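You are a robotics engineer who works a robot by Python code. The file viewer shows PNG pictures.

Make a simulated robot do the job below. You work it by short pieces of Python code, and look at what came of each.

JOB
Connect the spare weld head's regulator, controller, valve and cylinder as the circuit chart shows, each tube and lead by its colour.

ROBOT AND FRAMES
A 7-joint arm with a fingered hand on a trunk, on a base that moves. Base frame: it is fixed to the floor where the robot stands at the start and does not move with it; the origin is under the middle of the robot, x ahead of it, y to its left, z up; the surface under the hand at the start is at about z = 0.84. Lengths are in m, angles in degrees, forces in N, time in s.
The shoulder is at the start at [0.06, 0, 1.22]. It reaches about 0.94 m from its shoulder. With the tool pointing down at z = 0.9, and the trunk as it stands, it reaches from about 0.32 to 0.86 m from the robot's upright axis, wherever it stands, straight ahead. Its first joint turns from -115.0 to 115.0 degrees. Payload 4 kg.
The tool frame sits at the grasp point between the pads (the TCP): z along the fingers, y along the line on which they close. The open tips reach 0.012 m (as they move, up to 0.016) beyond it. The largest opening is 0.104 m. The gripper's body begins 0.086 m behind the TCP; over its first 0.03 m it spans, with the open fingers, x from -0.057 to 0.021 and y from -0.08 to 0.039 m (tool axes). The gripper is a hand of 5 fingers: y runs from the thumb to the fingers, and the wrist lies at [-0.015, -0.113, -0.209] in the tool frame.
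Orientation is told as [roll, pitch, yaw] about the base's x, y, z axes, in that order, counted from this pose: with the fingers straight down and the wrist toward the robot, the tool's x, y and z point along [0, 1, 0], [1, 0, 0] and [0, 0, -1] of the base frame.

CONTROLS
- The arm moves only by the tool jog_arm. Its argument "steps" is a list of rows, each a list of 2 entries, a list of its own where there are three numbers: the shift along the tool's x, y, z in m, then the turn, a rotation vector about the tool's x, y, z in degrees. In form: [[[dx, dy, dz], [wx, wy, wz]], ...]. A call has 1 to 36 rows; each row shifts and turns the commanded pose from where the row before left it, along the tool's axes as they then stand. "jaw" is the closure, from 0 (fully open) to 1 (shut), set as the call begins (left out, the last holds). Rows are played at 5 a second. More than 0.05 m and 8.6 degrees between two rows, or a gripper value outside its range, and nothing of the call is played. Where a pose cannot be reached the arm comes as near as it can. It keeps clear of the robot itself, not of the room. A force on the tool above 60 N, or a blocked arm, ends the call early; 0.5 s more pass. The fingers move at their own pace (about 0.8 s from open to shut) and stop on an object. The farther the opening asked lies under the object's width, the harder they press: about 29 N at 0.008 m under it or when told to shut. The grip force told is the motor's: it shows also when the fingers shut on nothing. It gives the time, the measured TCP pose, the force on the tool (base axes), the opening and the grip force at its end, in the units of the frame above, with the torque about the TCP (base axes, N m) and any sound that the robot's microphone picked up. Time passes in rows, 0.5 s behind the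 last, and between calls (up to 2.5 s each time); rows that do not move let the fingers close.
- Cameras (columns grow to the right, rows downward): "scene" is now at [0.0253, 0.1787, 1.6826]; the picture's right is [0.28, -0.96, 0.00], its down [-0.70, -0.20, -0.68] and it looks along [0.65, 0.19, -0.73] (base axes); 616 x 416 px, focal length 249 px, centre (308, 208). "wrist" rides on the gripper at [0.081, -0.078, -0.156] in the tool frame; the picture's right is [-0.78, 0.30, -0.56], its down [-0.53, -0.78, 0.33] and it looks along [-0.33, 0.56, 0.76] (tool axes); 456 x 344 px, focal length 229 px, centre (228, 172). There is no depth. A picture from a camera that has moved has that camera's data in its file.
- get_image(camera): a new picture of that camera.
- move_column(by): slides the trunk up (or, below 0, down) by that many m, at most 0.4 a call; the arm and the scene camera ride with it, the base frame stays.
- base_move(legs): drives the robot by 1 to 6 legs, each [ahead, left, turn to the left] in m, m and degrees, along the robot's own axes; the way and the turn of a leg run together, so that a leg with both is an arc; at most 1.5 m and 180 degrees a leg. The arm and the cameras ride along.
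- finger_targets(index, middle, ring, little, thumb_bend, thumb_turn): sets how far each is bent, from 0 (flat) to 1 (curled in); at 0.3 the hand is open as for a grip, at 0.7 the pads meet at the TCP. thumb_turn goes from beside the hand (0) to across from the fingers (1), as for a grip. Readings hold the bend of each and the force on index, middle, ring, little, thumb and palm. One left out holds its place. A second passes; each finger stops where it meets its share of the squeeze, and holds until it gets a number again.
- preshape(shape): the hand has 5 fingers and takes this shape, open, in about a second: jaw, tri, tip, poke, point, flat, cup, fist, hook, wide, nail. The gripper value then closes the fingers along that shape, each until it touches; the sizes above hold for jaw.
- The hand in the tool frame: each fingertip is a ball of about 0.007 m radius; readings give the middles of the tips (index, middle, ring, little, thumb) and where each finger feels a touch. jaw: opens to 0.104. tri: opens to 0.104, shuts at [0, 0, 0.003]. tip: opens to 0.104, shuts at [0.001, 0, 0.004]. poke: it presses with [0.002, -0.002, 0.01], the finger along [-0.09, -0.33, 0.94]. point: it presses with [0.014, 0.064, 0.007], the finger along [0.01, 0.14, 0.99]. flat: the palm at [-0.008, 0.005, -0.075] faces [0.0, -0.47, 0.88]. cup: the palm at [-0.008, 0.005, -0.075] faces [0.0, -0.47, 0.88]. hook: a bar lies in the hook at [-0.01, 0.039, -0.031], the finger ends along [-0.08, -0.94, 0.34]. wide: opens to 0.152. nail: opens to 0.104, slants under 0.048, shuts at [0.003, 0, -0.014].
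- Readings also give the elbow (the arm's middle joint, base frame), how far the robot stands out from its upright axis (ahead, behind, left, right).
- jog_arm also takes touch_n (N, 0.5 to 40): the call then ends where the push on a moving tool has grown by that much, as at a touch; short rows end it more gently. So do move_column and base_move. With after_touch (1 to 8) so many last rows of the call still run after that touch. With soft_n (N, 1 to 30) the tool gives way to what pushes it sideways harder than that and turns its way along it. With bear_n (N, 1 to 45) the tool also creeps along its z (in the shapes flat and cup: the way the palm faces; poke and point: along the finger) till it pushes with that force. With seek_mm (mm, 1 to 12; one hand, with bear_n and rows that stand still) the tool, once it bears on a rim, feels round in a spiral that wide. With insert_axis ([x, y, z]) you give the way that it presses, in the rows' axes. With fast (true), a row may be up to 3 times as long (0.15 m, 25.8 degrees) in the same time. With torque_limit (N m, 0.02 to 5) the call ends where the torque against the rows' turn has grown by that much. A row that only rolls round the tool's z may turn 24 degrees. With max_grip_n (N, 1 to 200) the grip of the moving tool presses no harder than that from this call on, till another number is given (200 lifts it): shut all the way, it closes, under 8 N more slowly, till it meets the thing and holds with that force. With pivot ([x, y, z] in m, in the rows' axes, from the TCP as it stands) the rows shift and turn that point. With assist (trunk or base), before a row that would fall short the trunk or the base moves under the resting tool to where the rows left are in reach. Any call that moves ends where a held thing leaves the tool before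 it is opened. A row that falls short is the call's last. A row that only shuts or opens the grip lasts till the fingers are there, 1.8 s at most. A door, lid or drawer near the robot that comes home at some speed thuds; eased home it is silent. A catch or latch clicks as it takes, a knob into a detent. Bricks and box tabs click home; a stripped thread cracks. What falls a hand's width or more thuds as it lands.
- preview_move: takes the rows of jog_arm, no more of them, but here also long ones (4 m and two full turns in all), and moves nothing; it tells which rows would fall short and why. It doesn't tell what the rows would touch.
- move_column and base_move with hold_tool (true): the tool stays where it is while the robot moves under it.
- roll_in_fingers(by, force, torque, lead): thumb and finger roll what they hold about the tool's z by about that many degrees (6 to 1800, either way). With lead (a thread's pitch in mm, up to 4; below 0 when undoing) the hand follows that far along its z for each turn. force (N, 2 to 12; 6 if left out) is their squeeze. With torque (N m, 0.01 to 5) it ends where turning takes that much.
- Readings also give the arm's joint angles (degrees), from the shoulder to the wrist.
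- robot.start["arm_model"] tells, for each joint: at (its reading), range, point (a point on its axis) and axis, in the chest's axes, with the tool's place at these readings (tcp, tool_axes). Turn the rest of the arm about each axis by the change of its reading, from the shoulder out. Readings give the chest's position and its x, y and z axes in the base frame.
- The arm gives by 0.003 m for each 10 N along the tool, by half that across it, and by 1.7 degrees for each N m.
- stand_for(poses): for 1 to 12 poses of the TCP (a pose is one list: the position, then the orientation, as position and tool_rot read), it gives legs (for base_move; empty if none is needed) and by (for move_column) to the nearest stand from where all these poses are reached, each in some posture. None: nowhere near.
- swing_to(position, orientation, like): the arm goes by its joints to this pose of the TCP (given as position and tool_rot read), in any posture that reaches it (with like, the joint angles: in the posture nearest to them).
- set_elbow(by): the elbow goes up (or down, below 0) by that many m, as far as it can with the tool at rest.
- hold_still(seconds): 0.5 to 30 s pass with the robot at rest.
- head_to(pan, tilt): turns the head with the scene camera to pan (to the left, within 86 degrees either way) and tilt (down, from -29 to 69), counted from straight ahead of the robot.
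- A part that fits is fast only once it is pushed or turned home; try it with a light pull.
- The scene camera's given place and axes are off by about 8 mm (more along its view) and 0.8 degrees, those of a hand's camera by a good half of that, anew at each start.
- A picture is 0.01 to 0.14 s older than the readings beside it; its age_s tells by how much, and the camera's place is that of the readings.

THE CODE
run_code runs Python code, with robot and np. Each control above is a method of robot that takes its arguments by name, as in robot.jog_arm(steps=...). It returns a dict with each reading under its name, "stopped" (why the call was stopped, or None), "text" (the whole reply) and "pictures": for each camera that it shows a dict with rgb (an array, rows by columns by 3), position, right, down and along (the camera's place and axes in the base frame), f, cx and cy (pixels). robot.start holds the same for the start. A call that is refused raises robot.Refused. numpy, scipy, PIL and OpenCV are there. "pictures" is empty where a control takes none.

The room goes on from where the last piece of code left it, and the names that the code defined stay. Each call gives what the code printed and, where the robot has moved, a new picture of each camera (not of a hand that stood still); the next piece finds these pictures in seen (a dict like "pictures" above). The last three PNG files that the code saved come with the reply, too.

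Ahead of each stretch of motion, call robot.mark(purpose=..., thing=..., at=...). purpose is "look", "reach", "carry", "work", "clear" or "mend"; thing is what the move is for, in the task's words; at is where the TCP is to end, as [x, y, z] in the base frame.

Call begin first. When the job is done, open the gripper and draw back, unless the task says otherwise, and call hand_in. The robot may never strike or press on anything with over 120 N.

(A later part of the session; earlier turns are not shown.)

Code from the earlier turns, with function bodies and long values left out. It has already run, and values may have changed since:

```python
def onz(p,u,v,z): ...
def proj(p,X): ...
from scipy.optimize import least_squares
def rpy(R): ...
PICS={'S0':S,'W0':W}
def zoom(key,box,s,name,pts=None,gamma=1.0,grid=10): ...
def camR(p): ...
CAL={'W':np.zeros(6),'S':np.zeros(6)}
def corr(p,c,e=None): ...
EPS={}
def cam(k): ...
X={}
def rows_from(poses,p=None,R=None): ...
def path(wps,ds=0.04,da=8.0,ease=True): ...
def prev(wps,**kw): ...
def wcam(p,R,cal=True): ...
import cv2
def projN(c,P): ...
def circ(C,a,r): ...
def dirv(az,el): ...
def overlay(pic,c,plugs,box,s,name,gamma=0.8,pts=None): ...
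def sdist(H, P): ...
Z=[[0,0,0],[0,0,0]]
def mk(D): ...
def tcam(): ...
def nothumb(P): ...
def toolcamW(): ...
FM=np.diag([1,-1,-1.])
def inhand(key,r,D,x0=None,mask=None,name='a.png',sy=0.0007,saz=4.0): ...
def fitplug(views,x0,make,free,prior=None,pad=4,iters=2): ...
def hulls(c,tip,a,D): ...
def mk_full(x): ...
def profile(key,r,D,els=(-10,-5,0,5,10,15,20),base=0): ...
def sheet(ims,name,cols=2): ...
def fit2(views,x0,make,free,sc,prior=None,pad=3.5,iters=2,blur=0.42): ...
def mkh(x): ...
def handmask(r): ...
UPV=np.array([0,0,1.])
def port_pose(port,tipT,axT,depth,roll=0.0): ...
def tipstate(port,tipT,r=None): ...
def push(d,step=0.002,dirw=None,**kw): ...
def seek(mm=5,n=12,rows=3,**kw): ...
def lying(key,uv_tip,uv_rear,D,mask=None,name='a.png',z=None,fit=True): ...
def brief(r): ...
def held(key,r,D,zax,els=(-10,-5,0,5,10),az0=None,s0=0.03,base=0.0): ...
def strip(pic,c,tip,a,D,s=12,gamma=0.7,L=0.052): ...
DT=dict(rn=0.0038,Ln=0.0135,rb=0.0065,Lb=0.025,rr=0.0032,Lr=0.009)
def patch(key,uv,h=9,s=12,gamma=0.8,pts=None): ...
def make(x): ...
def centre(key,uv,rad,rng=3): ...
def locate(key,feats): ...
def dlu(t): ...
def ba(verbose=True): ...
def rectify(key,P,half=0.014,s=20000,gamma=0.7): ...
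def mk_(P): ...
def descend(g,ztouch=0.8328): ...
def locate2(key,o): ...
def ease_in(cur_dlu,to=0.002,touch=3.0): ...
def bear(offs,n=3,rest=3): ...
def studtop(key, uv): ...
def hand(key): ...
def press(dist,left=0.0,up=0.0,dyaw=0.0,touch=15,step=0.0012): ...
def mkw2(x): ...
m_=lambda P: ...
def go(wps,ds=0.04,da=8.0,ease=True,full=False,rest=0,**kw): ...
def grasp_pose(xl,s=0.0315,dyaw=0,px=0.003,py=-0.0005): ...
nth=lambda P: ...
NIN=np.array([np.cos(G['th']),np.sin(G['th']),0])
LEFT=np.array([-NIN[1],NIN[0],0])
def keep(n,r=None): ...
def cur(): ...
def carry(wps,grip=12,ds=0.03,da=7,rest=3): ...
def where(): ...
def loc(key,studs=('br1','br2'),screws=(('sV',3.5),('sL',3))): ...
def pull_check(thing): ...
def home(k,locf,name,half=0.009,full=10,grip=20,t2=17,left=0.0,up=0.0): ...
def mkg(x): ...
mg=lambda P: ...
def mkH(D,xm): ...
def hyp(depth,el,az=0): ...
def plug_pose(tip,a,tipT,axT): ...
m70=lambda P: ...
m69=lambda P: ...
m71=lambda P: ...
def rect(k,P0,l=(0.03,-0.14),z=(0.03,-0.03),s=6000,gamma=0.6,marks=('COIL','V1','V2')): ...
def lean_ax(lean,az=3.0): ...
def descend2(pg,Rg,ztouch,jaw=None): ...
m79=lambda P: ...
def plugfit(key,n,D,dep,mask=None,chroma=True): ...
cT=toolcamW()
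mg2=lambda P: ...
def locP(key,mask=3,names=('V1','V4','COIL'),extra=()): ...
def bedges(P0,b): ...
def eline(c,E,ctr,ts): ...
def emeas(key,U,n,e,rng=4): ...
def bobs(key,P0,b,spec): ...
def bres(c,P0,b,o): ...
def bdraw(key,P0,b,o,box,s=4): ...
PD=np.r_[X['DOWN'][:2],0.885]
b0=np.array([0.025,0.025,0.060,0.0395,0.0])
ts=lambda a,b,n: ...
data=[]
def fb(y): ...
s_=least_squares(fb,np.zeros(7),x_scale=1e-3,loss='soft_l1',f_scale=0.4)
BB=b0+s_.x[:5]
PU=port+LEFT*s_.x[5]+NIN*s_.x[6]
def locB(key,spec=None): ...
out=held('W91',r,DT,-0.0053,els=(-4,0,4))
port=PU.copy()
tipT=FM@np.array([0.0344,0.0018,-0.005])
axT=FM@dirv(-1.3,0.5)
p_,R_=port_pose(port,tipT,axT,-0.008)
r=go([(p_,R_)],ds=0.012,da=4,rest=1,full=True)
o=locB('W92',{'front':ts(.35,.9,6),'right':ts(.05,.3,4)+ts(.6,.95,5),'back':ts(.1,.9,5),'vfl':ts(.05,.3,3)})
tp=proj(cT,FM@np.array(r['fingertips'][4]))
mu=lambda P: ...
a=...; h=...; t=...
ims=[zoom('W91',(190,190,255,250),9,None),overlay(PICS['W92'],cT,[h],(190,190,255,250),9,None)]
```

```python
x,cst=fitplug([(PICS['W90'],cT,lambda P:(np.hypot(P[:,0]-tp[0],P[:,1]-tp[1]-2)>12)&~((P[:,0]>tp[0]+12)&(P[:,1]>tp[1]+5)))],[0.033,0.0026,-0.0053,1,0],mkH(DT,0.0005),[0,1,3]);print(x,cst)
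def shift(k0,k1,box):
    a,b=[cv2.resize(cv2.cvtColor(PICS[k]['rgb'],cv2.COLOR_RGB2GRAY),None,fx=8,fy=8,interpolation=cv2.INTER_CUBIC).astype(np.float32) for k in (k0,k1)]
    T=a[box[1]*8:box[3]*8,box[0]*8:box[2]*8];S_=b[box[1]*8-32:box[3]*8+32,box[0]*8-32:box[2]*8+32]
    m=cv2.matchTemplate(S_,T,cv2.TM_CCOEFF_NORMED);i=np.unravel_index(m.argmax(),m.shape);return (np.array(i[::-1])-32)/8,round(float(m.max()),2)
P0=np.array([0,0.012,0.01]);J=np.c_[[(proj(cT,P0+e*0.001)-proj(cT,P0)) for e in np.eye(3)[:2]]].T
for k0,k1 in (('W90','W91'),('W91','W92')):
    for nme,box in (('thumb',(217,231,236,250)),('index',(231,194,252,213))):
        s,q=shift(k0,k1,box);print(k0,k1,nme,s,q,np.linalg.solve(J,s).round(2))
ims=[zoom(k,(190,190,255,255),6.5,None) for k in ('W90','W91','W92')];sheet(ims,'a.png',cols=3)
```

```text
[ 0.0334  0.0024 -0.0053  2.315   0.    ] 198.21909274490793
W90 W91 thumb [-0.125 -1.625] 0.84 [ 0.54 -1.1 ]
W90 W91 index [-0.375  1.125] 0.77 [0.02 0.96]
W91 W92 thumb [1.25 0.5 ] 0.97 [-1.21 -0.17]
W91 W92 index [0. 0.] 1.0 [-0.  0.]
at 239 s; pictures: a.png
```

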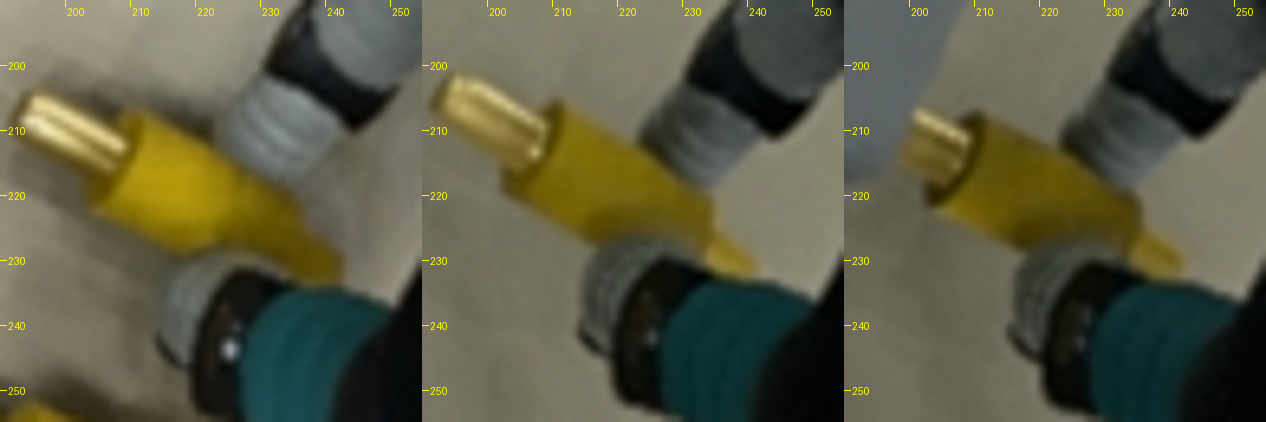

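```python
tipT=FM@np.array([0.0336,0.0049,-0.0039]);axT=FM@dirv(4.0,2.5);d=where()
p_,R_=port_pose(port,tipT,axT,-0.0045);print(p_,rpy(R_))
r=go([(p_,R_)],ds=0.004,da=2.5,rest=2,full=True)
spec={'front':ts(.35,.9,6),'right':ts(.05,.25,4)+ts(.65,.95,5),'back':ts(.1,.7,5),'vfl':ts(.1,.3,3)}
keep(93);o=locB('W93',spec);d=where()
print(shift('W92','W93',(217,231,236,250)))
ims=[bdraw('W93',PU,BB,o,(65,80,245,250),3.5),overlay(PICS['W93'],cT,[(FM@tipT,FM@axT,DT)],(180,185,260,255),8.5,None)];sheet(ims,'a.png')
```

```text
tip [-8.3  3.5  1.4] (reading [-8.5  2.6 -0.7] ) force [-0.3 -0.2  0.2]
[0.8637 0.1163 0.8904] [ -2.5061   0.     -90.1519]
time: 240.7
position: [0.8624, 0.1162, 0.8885]
tool_rot: [-2.5, 0.2, -89.9]
wrist_force: [0.4, 0.6, 0.4]
mean force: [-0.51, 0.02, -0.38]
wrist_torque: [-0.04, -0.02, 0.01]
finger_gap: 0.0068
finger_force: 11.8
finger forces: [10.5, 0.1, 0.0, 0.1, 10.6, 0.0]
fingertips: [[0.0016, 0.0089, 0.0044], [-0.0088, -0.0021, -0.0583], [-0.0245, -0.0054, -0.0648], [-0.0373, -0.0062, -0.0702], [-0.0005, -0.0129, 0.0035]]
touch: [[0.0007, 0.0051, 0.0048], -, -, -, [0.0, -0.0077, 0.0044]]
W93 shift [ 1.  -0.5  1. ] [-0.07 -0.05  0.04] TCP [0.8641 0.1159 0.89  ] [ -2.4   0.  -89.8] [ 0.1  0.3  0.1  0.  -0.1  0.1 -0.  -0.2 -0.1  0.1 -0.6  0.4 -0.1 -0.2 -0.3 -0.2 -0.1 -0.5 -0.1  1.2 -0.3 -0.1 -0.2]
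tip [-4.1 -0.1 -0.2] (reading [-5.8  0.2 -1.8] ) force [-0.5  0.1 -0.4]
(array([ 0.   , -0.125]), 0.99)
at 241 s; pictures: scene, wrist, a.png
```

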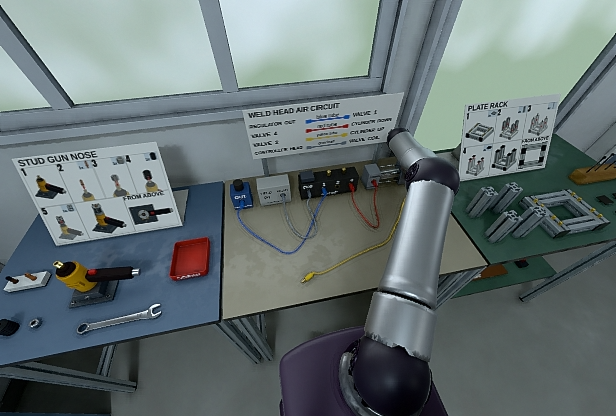

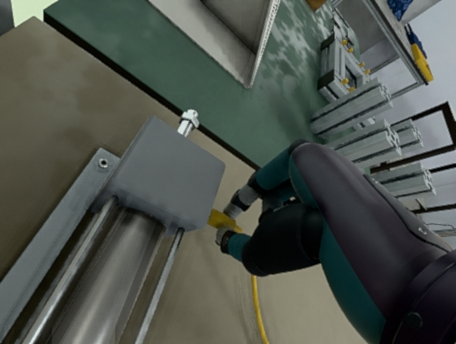

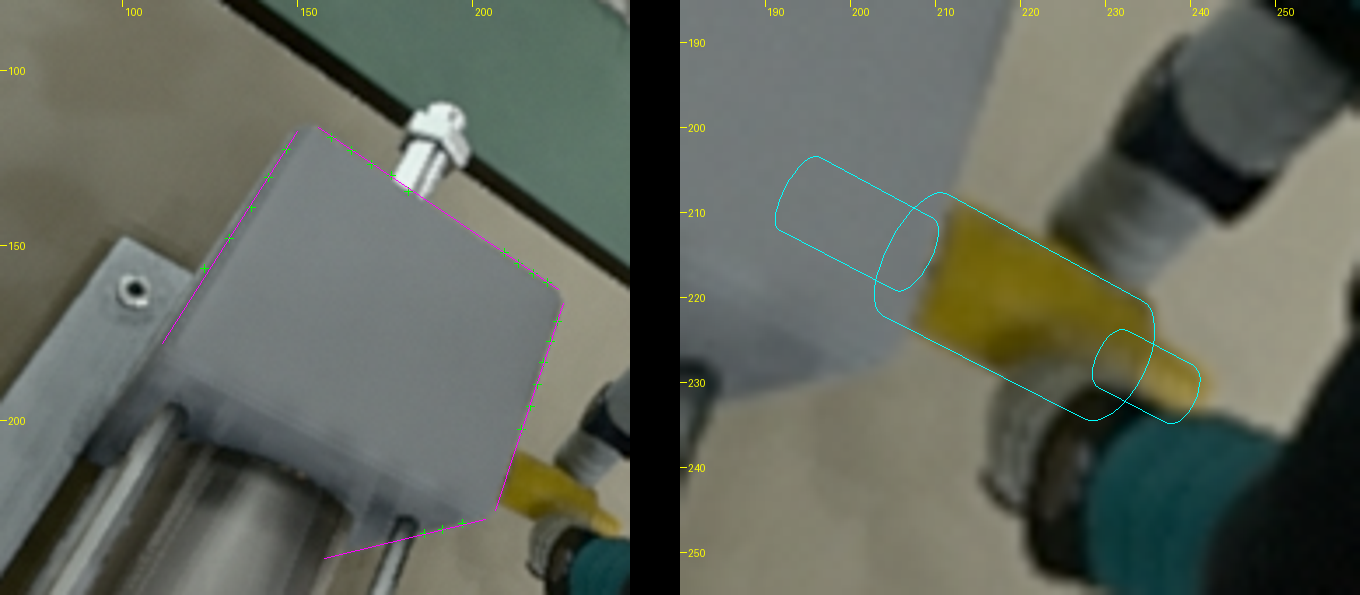

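```python
for k in ('W9','W13','W15','W16','W18','W22','W25'): print(k,(EPS[k][:3]*1000).round(1),np.degrees(EPS[k][3:]).round(2))
rs=[]
for k in ('W9','W13','W15','W16','W18','W22','W25'):
    c_=cam(k);rs.append([onz(c_,*centre(k,proj(c_,X[n]),rad)[0],0.8472) for n,rad in (('sL',3),('sR',2.5))])
rs=np.array(rs).mean(0);print(rs,dlu(rs[1])-[0,0,0],(rs[0]-PD)@NIN,(rs[0]-PD)@LEFT)
X['sR']=rs[1]
def locU(key,spec=None):
    spec=spec or {'front':ts(.35,.9,6),'right':ts(.05,.25,4)+ts(.65,.95,5),'vfl':ts(.1,.3,3)}
    EPS[key]=np.array([0.0004,0.0004,-0.0004,0,0,0]);uv,q=centre(key,proj(cam(key),X['sR']),3.5)
    for it in range(2):
        o=bobs(key,PU,BB,spec)
        def f(e):
            c=corr(PICS[key],CAL['W'],e);return np.concatenate([bres(c,PU,BB,o)/0.8,(proj(c,X['sR'])-uv)/0.4,e[:3]/0.0008,e[3:]/np.radians(.15)])
        s=least_squares(f,EPS[key],x_scale=1e-3,loss='soft_l1');EPS[key]=s.x
    p,R=hand(key);print(key,'shift',(s.x[:3]*1000).round(1),np.degrees(s.x[3:]).round(2),'TCP',p,rpy(R).round(1),round(q,2),(s.fun[:-6]*0.7).round(1));return o
o=locU('W93');d=where()
```

```text
W9 [-0.2  0.8  0.1] [0.13 0.05 0.03]
W13 [0.2 0.  0. ] [ 0.01 -0.04 -0.02]
W15 [-0.4 -0.1 -0.1] [-0.01  0.09 -0.03]
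W16 [-0.6  0.  -1. ] [0.23 0.06 0.02]
W18 [ 0.4 -0.4 -0.5] [-0.01 -0.02 -0.03]
W22 [0.6 0.2 0.2] [ 0.01 -0.04  0.05]
W25 [-0.4 -0.9 -0.4] [-0.05  0.03 -0.04]
[[0.96   0.2785 0.8472]
 [0.971  0.1127 0.8472]] [ 68.7 -13.3 -37.8] 0.06843724077334915 0.01238866892533248
W93 shift [ 0.8 -0.8  0.5] [-0.06 -0.02  0.03] TCP [0.8638 0.1156 0.8896] [ -2.4   0.  -89.8] 0.96 [ 0.1  0.4  0.2  0.1  0.   0.2 -0.1 -0.2 -0.2  0.  -0.6  0.5 -0.2 -0.2 -0.4 -0.4 -0.1 -0.3  0.1  0.2]
tip [-4.4 -0.4 -0.7] (reading [-5.8  0.2 -1.8] ) force [-0.5  0.1 -0.4]
at 241 s; pictures: none, as the robot has not moved
```

```python
r=ease_in(d,to=0.003,touch=3.5)
keep(94);o=locU('W94');d=where();print(shift('W93','W94',(217,231,236,250)))
ims=[overlay(PICS[k],cT,[(FM@tipT,FM@axT,DT)],(195,195,255,250),10,None) for k in ('W93','W94')];sheet(ims,'a.png')
```

```text
time: 242.9
position: [0.8672, 0.117, 0.8903]
tool_rot: [-2.6, 0.1, -89.9]
wrist_force: [-2.3, -0.1, -0.4]
wrist_torque: [-0.02, 0.01, -0.05]
finger_gap: 0.0068
finger_force: 12.3
finger forces: [10.6, 0.1, 0.0, 0.1, 10.3, 0.1]
fingertips: [[0.0016, 0.0089, 0.0044], [-0.0088, -0.0021, -0.0583], [-0.0245, -0.0054, -0.0648], [-0.0373, -0.0062, -0.0702], [0.0008, -0.013, 0.003]]
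touch: [[0.0008, 0.0051, 0.0056], -, -, -, [-0.0004, -0.0085, 0.0046]]
stopped in row 8: the force on the tool changed by as much as was asked; the commanded pose now lies on the row's line, as far along as the tool got
W94 shift [ 0.6 -0.2 -0.3] [-0.02 -0.02  0.03] TCP [0.868  0.1166 0.8904] [ -2.5   0.  -89.8] 0.96 [-0.2  0.1  0.5  0.1  0.2  0.1 -0.1 -0.1 -0.1 -0.3  0.1  0.1 -0.1  0.3  0.2 -0.   0.2 -0.4  0.1 -0.1]
tip [-0.1  0.3  0. ] (reading [-0.9  0.7 -0.1] ) force [-2.3  0.1 -0.4]
(array([-0.125, -0.125]), 0.99)
at 243 s; pictures: scene, wrist, a.png
```

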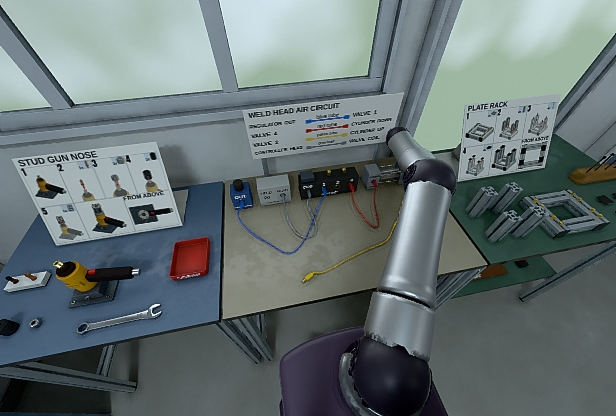

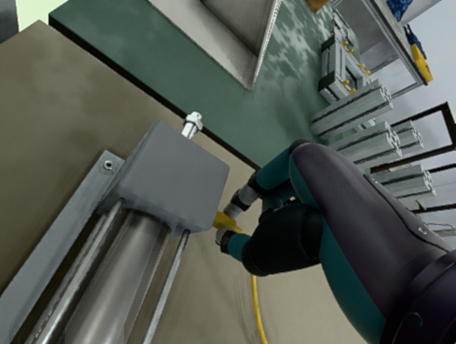

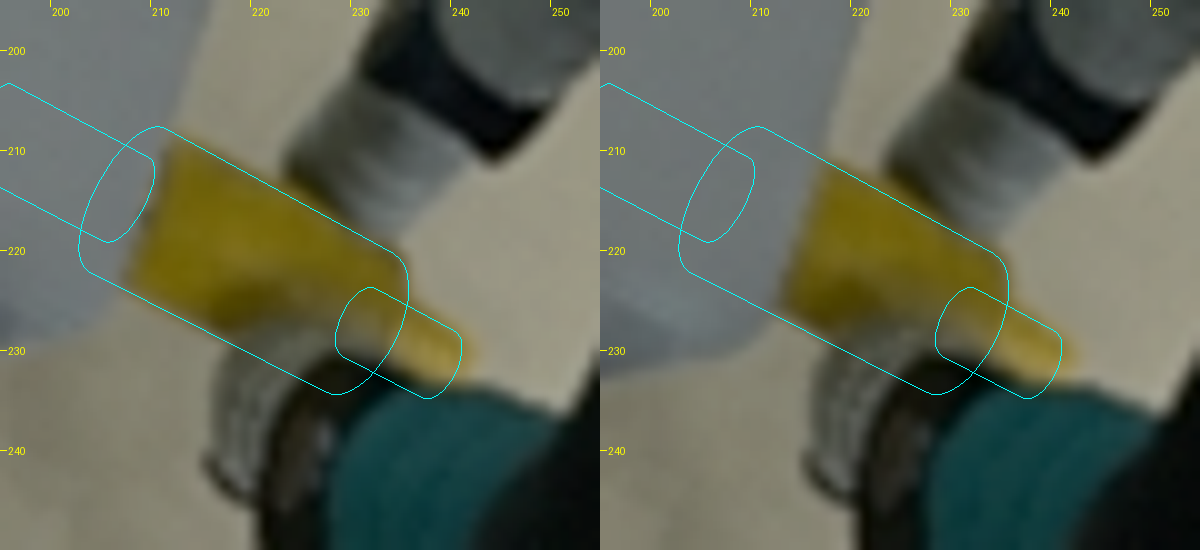

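```python
def prof(key,A,B,w_=2.0):
    im=PICS[key]['rgb'].astype(np.float32);ch=(im[...,0]+im[...,1])/2-im[...,2];ch=ch/(im.mean(2)+20)
    A=np.array(A,float);B=np.array(B,float);L=np.linalg.norm(B-A);e=(B-A)/L;n=np.array([-e[1],e[0]])
    s=np.arange(-8,L+8,0.25);G_=A+s[:,None,None]*e+np.arange(-w_,w_+.1,.5)[None,:,None]*n-0.5
    return s,cv2.remap(ch,G_[...,0].astype(np.float32),G_[...,1].astype(np.float32),cv2.INTER_CUBIC).mean(1),L
res={}
for k,x in (('W90',[0.0334,0.0024,-0.0053,2.3,0]),('W91',[0.0338,0.0026,-0.0053,-1.52,0]),('W92',[0.033,0.0026,-0.0053,2.93,0])):
    t,a,_=mkH(DT,0.0005)(x);res[k]=strip(PICS[k],cT,t,a,DT,s=14,gamma=0.8,L=0.05)
sheet(list(res.values()),'a.png',cols=1)
for el in (-4,0,4):
    t,a,_=mkH(DT,0.0005)([0.0338,0.0026,-0.0053,-1.52+0.45*el,el]);U=projN(cT,np.array([t,t-a*0.0135,t-a*0.0385,t-a*0.0465]));print(el,np.linalg.norm(U-U[0],axis=1).round(2))
print(DT)
```

```text
-4 [ 0.   15.95 44.09 52.73]
0 [ 0.   15.76 43.16 51.46]
4 [ 0.   15.46 41.94 49.87]
{'rn': 0.0038, 'Ln': 0.0135, 'rb': 0.0065, 'Lb': 0.025, 'rr': 0.0032, 'Lr': 0.009}
at 243 s; pictures: a.png
```

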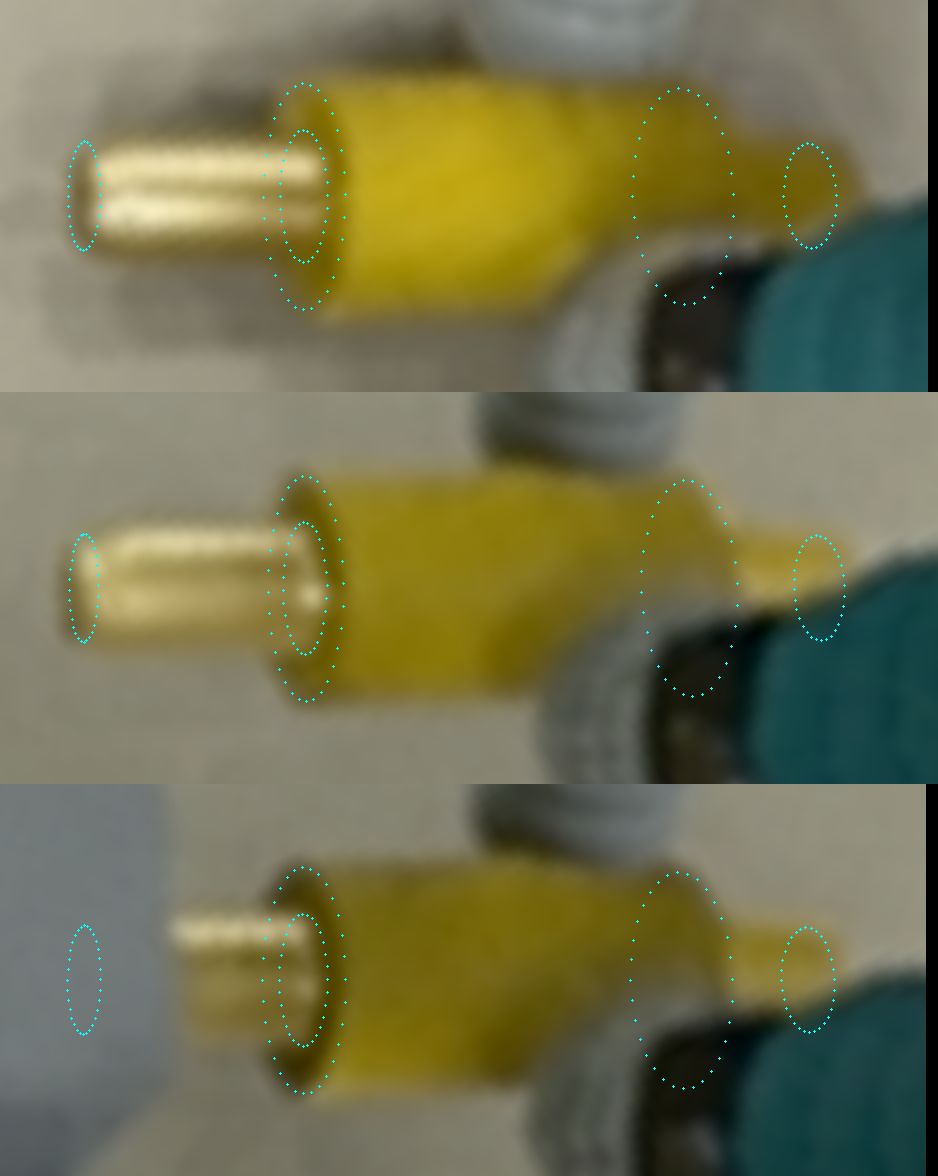

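```python
r=bear([(0.15,0.5),(0.3,1.0),(0.45,1.5),(0.6,2.0)],n=2,rest=3)
keep(95);o=locU('W95');d=where();print(shift('W94','W95',(217,231,236,250)))
ims=[overlay(PICS[k],cT,[(FM@tipT,FM@axT,DT)],(195,195,255,250),10,None) for k in ('W94','W95')];sheet(ims,'a.png')
```

```text
time: 244.4
position: [0.8663, 0.1181, 0.892]
tool_rot: [-2.5, 0.0, -90.0]
wrist_force: [-2.0, -0.1, -0.1]
mean force: [-1.67, -0.1, -0.13]
wrist_torque: [-0.03, -0.02, -0.01]
finger_gap: 0.0068
finger_force: 11.9
finger forces: [10.3, 0.0, 0.1, 0.0, 10.2, 0.0]
fingertips: [[0.0016, 0.0089, 0.0044], [-0.0088, -0.0021, -0.0583], [-0.0245, -0.0054, -0.0648], [-0.0373, -0.0062, -0.0702], [0.0008, -0.013, 0.003]]
touch: [[0.0016, 0.0044, 0.0045], -, -, -, [-0.0001, -0.0077, 0.0048]]
W95 shift [ 0.2 -0.  -0.4] [-0.01  0.    0.02] TCP [0.8682 0.1176 0.8931] [ -2.5   0.1 -89.9] 0.96 [-0.1  0.3  0.1 -0.1  0.1  0.2 -0.2 -0.3 -0.2  0.  -0.1  0.1  0.2  0.   0.6  0.1  0.1 -0.4  0.2 -0.1]
tip [0.1 1.2 2.8] (reading [-1.7  1.7  1.6] ) force [-1.7  0.  -0.1]
(array([-0.25 , -0.125]), 0.99)
at 244 s; pictures: scene, wrist, a.png
```

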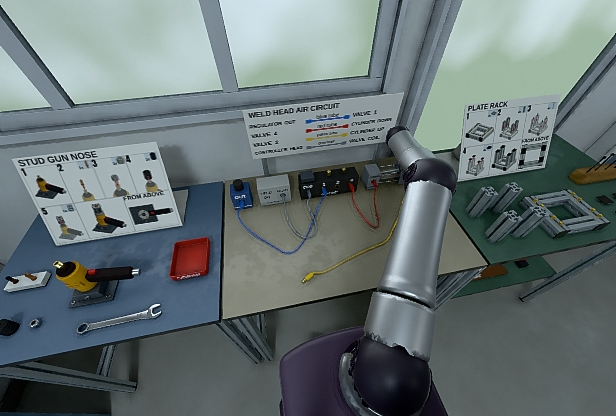

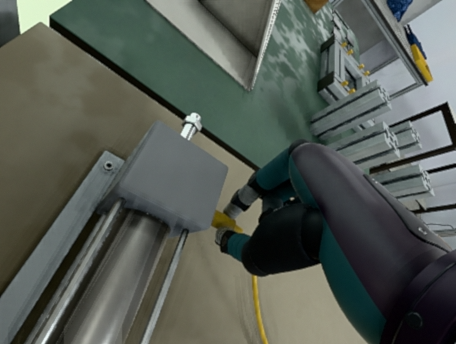

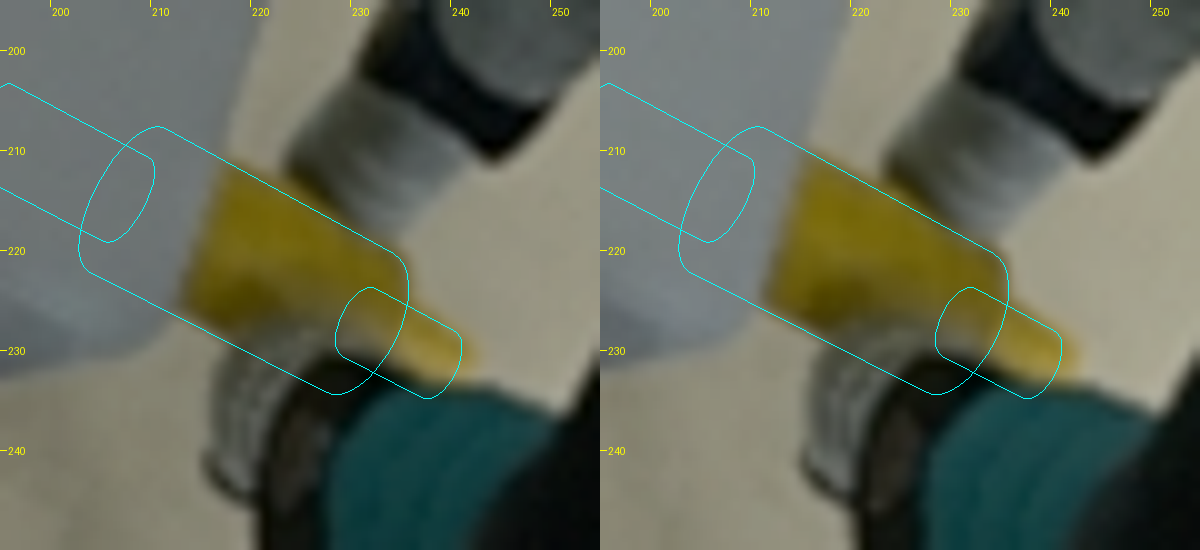

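```python
way=[(0.5,2.3),(-0.2,1.6),(-0.6,0.8),(-0.7,0.0),(-0.7,-0.6),(-0.7,-1.2),(-0.8,-1.8),(-0.9,-2.4)]
r=bear([(a-d[1],b-d[2]) for a,b in way],n=2.5,rest=3)
keep(96);o=locU('W96');d=where();print(shift('W95','W96',(217,231,236,250)))
ims=[overlay(PICS[k],cT,[(FM@tipT,FM@axT,DT)],(195,195,255,250),10,None) for k in ('W95','W96')];sheet(ims,'a.png')
```

```text
time: 246.8
position: [0.8667, 0.1154, 0.8867]
tool_rot: [-2.5, 0.0, -90.0]
wrist_force: [-2.3, 0.3, 1.3]
mean force: [-3.1, 0.45, 0.3]
wrist_torque: [-0.04, -0.01, 0.0]
finger_gap: 0.0068
finger_force: 11.9
finger forces: [10.5, 0.1, 0.0, 0.1, 11.1, 0.0]
fingertips: [[0.0016, 0.0089, 0.0044], [-0.0088, -0.0021, -0.0583], [-0.0245, -0.0054, -0.0648], [-0.0373, -0.0062, -0.0702], [0.0008, -0.013, 0.003]]
touch: [[0.0007, 0.0046, 0.0057], -, -, -, [0.0005, -0.008, 0.0038]]
W96 shift [ 1.   0.2 -0.5] [ 0.02 -0.05  0.  ] TCP [0.8678 0.1153 0.8871] [ -2.4   0.1 -89.9] 0.94 [ 4.   0.   0.2  0.3 -0.1 -0.1 -0.2  0.1 -0.1 -0.2  0.3  0.3 -0.1 -0.1 -0.3 -0.2  0.  -0.5  0.1 -0. ]
tip [-0.4 -1.1 -3.2] (reading [-1.5 -1.  -3.7] ) force [-3.1  0.7  0.3]
(array([0.25 , 0.125]), 0.98)
at 247 s; pictures: scene, wrist, a.png
```

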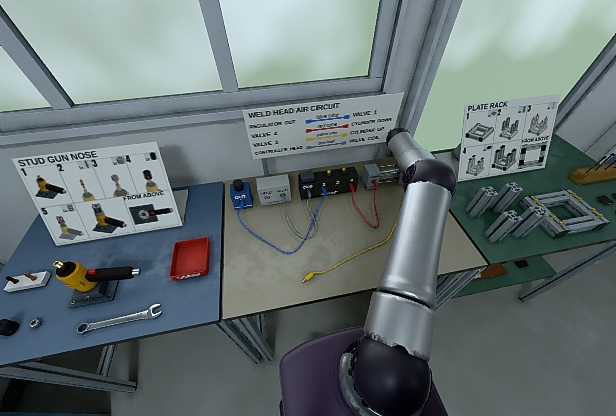

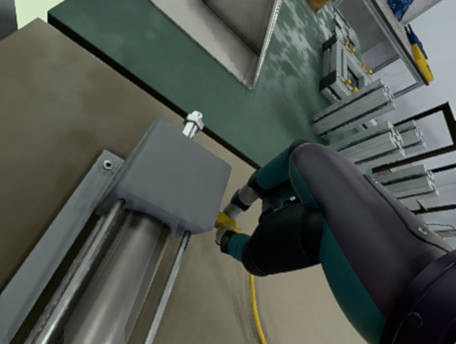

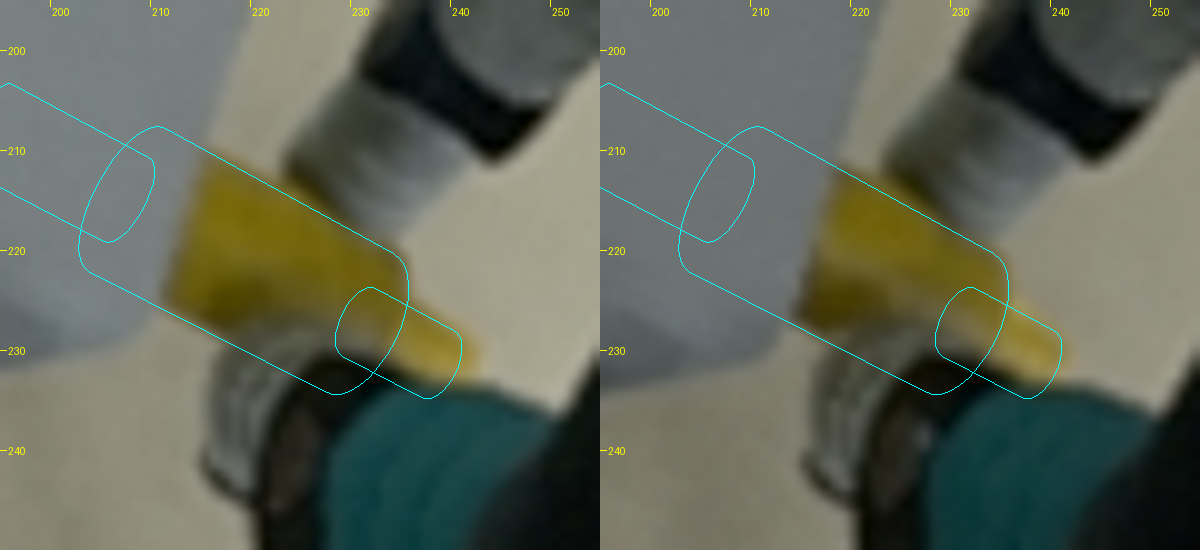

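```python
t,a=FM@tipT,FM@axT
ims=[strip(PICS[k],cT,t,a,DT,s=14,gamma=0.8,L=0.05).crop((300,40,930,330)) for k in ('W92','W93','W94','W95','W96')];sheet(ims,'a.png',cols=2)
def edges(key):
    im=PICS[key]['rgb'].astype(np.float32);ch=((im[...,0]+im[...,1])/2-im[...,2])/(im.mean(2)+10)
    A,B=projN(cT,np.array([t,t-a*0.05]));e=(B-A)/np.linalg.norm(B-A);n=np.array([-e[1],e[0]])
    def line(P,dv,l0,l1,w_):
        s=np.arange(l0,l1,0.125);o=np.array([-dv[1],dv[0]]);G_=P+s[:,None,None]*dv+np.arange(-w_,w_+.1,.5)[None,:,None]*o-0.5
        v=cv2.remap(ch,G_[...,0].astype(np.float32),G_[...,1].astype(np.float32),cv2.INTER_CUBIC).mean(1)
        hi,lo=v[:8].mean(),v[-8:].mean();return round(float(l0+np.clip((v-lo)/(hi-lo),0,1).sum()*0.125),2)
    return dict(top_front=line(A+e*29,-n,4,12,1.5),top_rear=line(A+e*42,-n,4,11,1),top_relief=line(A+e*50,-n,0.5,7,1.5),end=line(A-n*1,e,50,59,1),shoulder=line(A-n*5.8,e,41,49,0.5))
for k in ('W92','W93','W94','W95','W96'):print(k,edges(k))
A,B=projN(cT,np.array([t,t-a*0.05]));e=(B-A)/np.linalg.norm(B-A);n=np.array([-e[1],e[0]])
pin=np.array([0.0005,0.0026,-0.0053])
for nme,daz,del_ in (('az+1',1,0),('el+1',0,1)):
    a2=dirv(4+daz,2.5+del_);print(nme,[np.array([(q@e),-(q@n)]).round(3) for q in (projN(cT,np.array([pin+a2*s_]))[0]-projN(cT,np.array([pin+a*s_]))[0] for s_ in (0.008,-0.004,-0.011,-0.015))])
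```

```text
W92 {'top_front': 8.59, 'top_rear': 7.35, 'top_relief': 4.15, 'end': 53.67, 'shoulder': 43.79}
W93 {'top_front': 8.56, 'top_rear': 7.43, 'top_relief': 4.26, 'end': 53.94, 'shoulder': 43.8}
W94 {'top_front': 8.7, 'top_rear': 7.46, 'top_relief': 4.01, 'end': 54.07, 'shoulder': 44.02}
W95 {'top_front': 8.43, 'top_rear': 7.32, 'top_relief': 4.04, 'end': 54.22, 'shoulder': 43.71}
W96 {'top_front': 8.77, 'top_rear': 7.37, 'top_relief': 3.83, 'end': 53.48, 'shoulder': 44.03}
az+1 [array([ 0.033, -0.157]), array([-0.019,  0.076]), array([-0.054,  0.207]), array([-0.075,  0.28 ])]
el+1 [array([0.072, 0.066]), array([-0.039, -0.032]), array([-0.109, -0.087]), array([-0.152, -0.117])]
at 247 s; pictures: a.png
```

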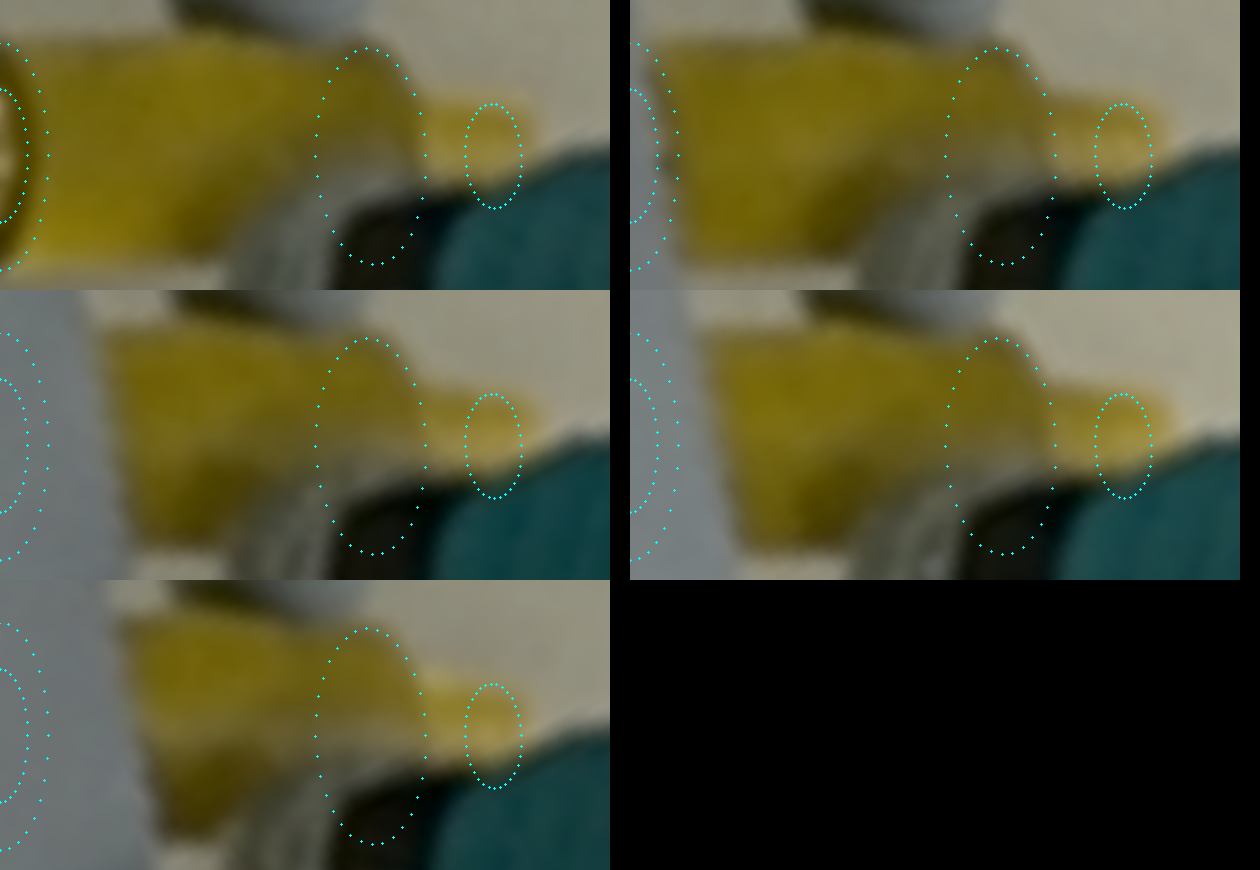

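```python
def peck(d,F,to,via=None,back=1.5,fwd=2.2,rest=2):
    """d: present (depth,left,up) mm of the nominal tip; F: present push; to/via: (left,up) mm"""
    p,R=cur();pre=F*0.55  # the command lies this far ahead of the tool
    def Pz(dep,l,u): return (p+(NIN*(dep-d[0]-pre)+LEFT*(l-d[1])+UPV*(u-d[2]))/1000,R)
    poses=[];l0,u0=d[1],d[2]
    if via is not None:
        for f_ in (0.5,1.0): poses.append(Pz(d[0]+pre,l0+(via[0]-l0)*f_,u0+(via[1]-u0)*f_))
        poses.append(poses[-1]);l0,u0=via
    poses+=[Pz(-back,l0,u0),Pz(-back-0.3,(l0+to[0])/2,(u0+to[1])/2),Pz(-back-0.3,*to),Pz(-0.8,*to),Pz(0.2,*to),Pz(1.2,*to),Pz(fwd,*to)]
    return brief(robot.jog_arm(steps=rows_from(poses)+[Z]*rest))
r=peck(d,3.1,(1.0,1.7),via=(0.3,0.0))
keep(97);o=locU('W97');d=where();print(shift('W94','W97',(217,231,236,250)),edges('W97'))
```

```text
time: 249.5
position: [0.8665, 0.115, 0.8912]
tool_rot: [-2.6, 0.0, -90.0]
wrist_force: [-3.1, 0.4, -0.3]
mean force: [-3.73, -0.3, 0.4]
wrist_torque: [0.03, -0.02, -0.06]
finger_gap: 0.0068
finger_force: 11.7
finger forces: [10.9, 0.0, 0.0, 0.0, 10.7, 0.0]
fingertips: [[0.0016, 0.0089, 0.0044], [-0.0088, -0.0021, -0.0583], [-0.0245, -0.0054, -0.0648], [-0.0373, -0.0062, -0.0702], [0.0009, -0.0129, 0.0028]]
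touch: [[0.001, 0.0049, 0.0053], -, -, -, [0.0005, -0.0084, 0.0039]]
W97 shift [ 0.9 -0.3  0.2] [-0.05 -0.04  0.04] TCP [0.8677 0.1165 0.8917] [ -2.6   0.1 -90. ] 0.95 [-0.1  0.2  0.3 -0.   0.1  0.2 -0.2 -0.1 -0.3 -0.3 -0.1  0.  -0.1  0.2  0.2 -0.3 -0.2 -0.1  0.  -0.1]
tip [-0.5  0.1  1.3] (reading [-1.8 -1.4  0.8] ) force [-3.7 -0.   0.4]
(array([-0.875, -0.5  ]), 0.99) {'top_front': 9.23, 'top_rear': 7.08, 'top_relief': 2.75, 'end': 53.38, 'shoulder': 43.76}
at 250 s; pictures: scene, wrist
```

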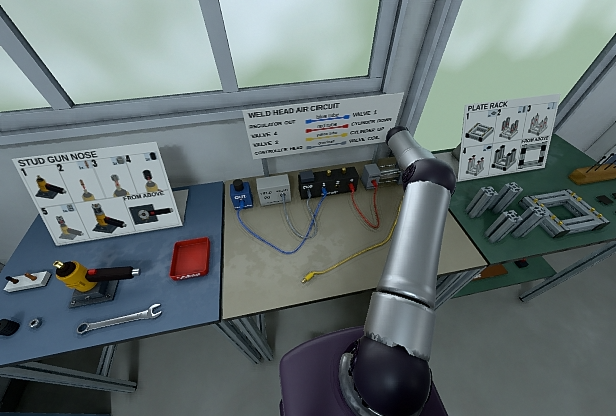

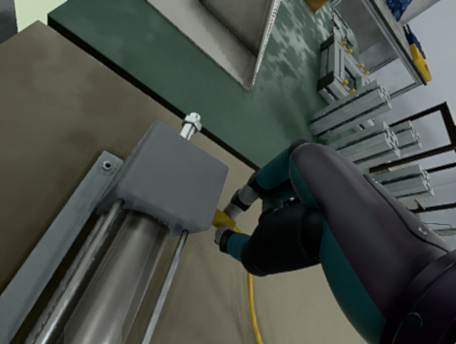

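```python
p,R=cur()
robot.mark(purpose="mend",thing="yellow tube's plug that missed CYLINDER UP",at=[float(a) for a in p-NIN*0.02])
r=brief(robot.jog_arm(steps=rows_from([(p-NIN*s_,R) for s_ in (0.004,0.011,0.018,0.022)])+[Z]*4,max_grip_n=18))
keep(98);o=locB('W98');d=where();print(shift('W94','W98',(217,231,236,250)),edges('W98'))
tp=proj(cT,FM@np.array(r['fingertips'][4]))
mu=lambda P:(np.hypot(P[:,0]-tp[0],P[:,1]-tp[1])>12)&~((P[:,0]>tp[0]+12)&(P[:,1]>tp[1]+3))
ims=[]
for k in ('W90','W91','W98'):
    x,cst=fitplug([(PICS[k],cT,mu)],[0.033,0.0026,-0.0053,1,0],mkH(DT,0.0005),[0,1,3]);t_,a_,_=mkH(DT,0.0005)(x);print(k,x,t_,round(cst))
    ims.append(strip(PICS[k],cT,t_,a_,DT,s=14,gamma=0.8,L=0.05))
sheet(ims,'a.png',cols=1)
```

```text
time: 251.2
position: [0.8458, 0.1151, 0.8929]
tool_rot: [-2.6, 0.2, -89.9]
wrist_force: [0.6, -0.5, 0.3]
mean force: [-0.49, -0.43, 0.34]
wrist_torque: [-0.03, 0.01, 0.02]
finger_gap: 0.0066
finger_force: 18.5
finger forces: [15.3, 0.0, 0.1, 0.1, 15.9, 0.0]
fingertips: [[0.0005, 0.0083, 0.0036], [-0.0088, -0.0021, -0.0583], [-0.0245, -0.0054, -0.0648], [-0.0373, -0.0062, -0.0702], [-0.0002, -0.0129, 0.0032]]
touch: [[0.0007, 0.0049, 0.0056], -, -, -, [0.0001, -0.0078, 0.0038]]
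W98 shift [-0.4  0.3  0.8] [-0.01  0.05 -0.  ] TCP [0.8472 0.1159 0.8928] [ -2.6  -0.1 -89.9] [ 2.3 -0.2  0.1  0.1 -0.  -0.3 -0.1  0.  -0.2 -0.3  0.  -0.4  0.3  0.  -0.1 -0.  -0.2 -0.2 -1.3  0.1  4.5 -0.3 -0.5 -0.3]
tip [-20.9   0.8   2.4] (reading [-22.4   0.2   2.5] ) force [-0.5 -0.4  0.3]
(array([-0.125, -0.375]), 0.98) {'top_front': 8.4, 'top_rear': 6.93, 'top_relief': 3.43, 'end': 53.48, 'shoulder': 43.86}
W90 [ 0.0333  0.0025 -0.0053  1.9568  0.    ] [ 0.0338  0.0036 -0.0053] 164
W91 [ 0.0339  0.0026 -0.0053 -1.475   0.    ] [ 0.0343  0.0017 -0.0053] 140
W98 [ 0.0333  0.0031 -0.0053  1.5779  0.    ] [ 0.0338  0.004  -0.0053] 159
at 251 s; pictures: scene, wrist, a.png
```

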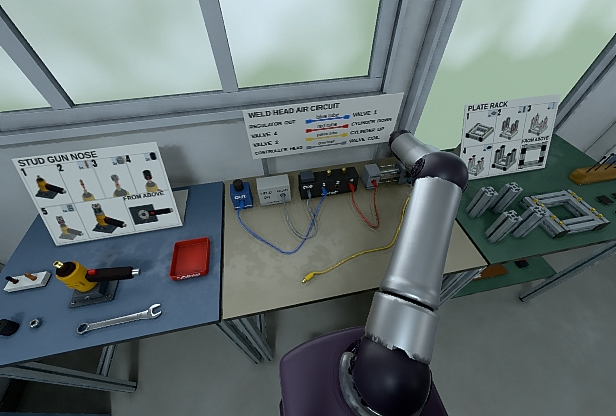

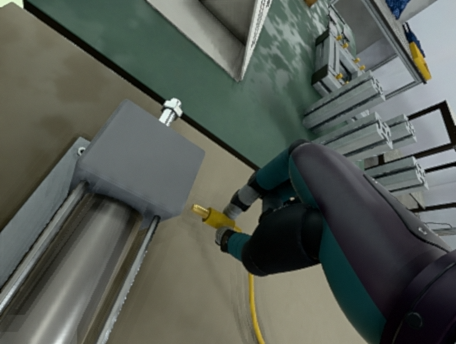

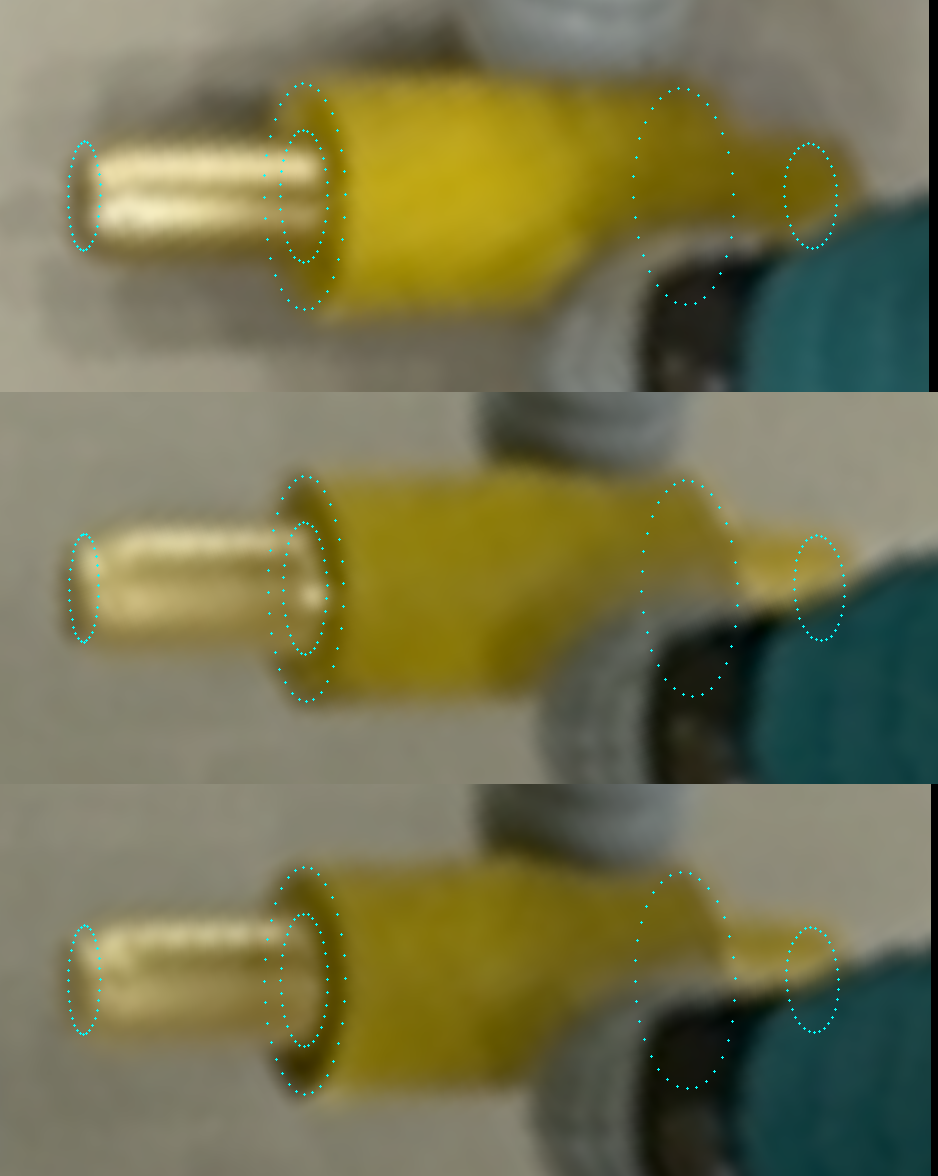

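```python
def lens(key,t,a,c=None):
    c=c or cT
    im=PICS[key]['rgb'].astype(np.float32);ch=((im[...,0]+im[...,1])/2-im[...,2])/(im.mean(2)+10)
    A,B=projN(c,np.array([t,t-a*0.05]));e=(B-A)/np.linalg.norm(B-A);n=np.array([-e[1],e[0]])
    def line(P,dv,l0,l1,w_):
        s=np.arange(l0,l1,0.125);o=np.array([-dv[1],dv[0]]);G_=P+s[:,None,None]*dv+np.arange(-w_,w_+.1,.5)[None,:,None]*o-0.5
        v=cv2.remap(ch,G_[...,0].astype(np.float32),G_[...,1].astype(np.float32),cv2.INTER_CUBIC).mean(1)
        hi,lo=v[:8].mean(),v[-8:].mean();return float(l0+np.clip((v-lo)/(hi-lo),0,1).sum()*0.125)
    # model
    def ext(s0,r_,off,sg):
        P=projN(c,circ(t-a*s0,a,r_))-A;s=P@e;q=-(P@n);k=(s>s.mean()) if sg>0 else (s<s.mean());i=np.argsort(q[k]);return np.interp(off,q[k][i],s[k][i])
    m_tip=ext(0,0.003,0,-1);m_fr=ext(0.0135,0.0065,6,-1);m_fl=ext(0.0135,0.0065,-6,-1);m_sh=ext(0.0385,0.0065,5.8,1)
    tip=-line(A,-e,-m_tip-3,-m_tip+4,1.5)-m_tip
    fr=-line(A-n*6.3,-e,-m_fr-4,-m_fr+4,0.5)-m_fr
    fl=-line(A+n*6.3,-e,-m_fl-4,-m_fl+4,0.5)-m_fl
    sh=line(A-n*5.8,e,m_sh-3.5,m_sh+4.5,0.5)-m_sh
    return np.array([tip,fr,fl,sh]).round(2),round(sh-tip,2),round(sh-(fr+fl)/2,2)
for k in ('W89','W90','W91','W98'):
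    m=mu if k!='W89' else (lambda P:P[:,1]<232)
    x,cst=fitplug([(PICS[k],cT,m)],[0.033,0.0026,-0.0053,1,0],mkH(DT,0.0005),[0,1,3]);t_,a_,_=mkH(DT,0.0005)(x);print(k,x,lens(k,t_,a_))
ims=[zoom(k,(186,196,216,226),20,None,gamma=0.9) for k in ('W90','W91','W98')];sheet(ims,'a.png',cols=3)
```

```text
W89 [ 0.0331  0.0025 -0.0053  1.235   0.    ] (array([-0.78,  0.36,  0.73,  0.51]), np.float64(1.29), np.float64(-0.04))
W90 [ 0.0333  0.0025 -0.0053  1.9568  0.    ] (array([-0.52,  0.34,  1.01,  0.49]), np.float64(1.0), np.float64(-0.19))
W91 [ 0.0339  0.0026 -0.0053 -1.475   0.    ] (array([-0.79,  0.19,  0.5 , -0.33]), np.float64(0.47), np.float64(-0.67))
W98 [ 0.0333  0.0031 -0.0053  1.5779  0.    ] (array([-0.79, -0.01,  0.39, -0.34]), np.float64(0.45), np.float64(-0.53))
at 251 s; pictures: a.png
```

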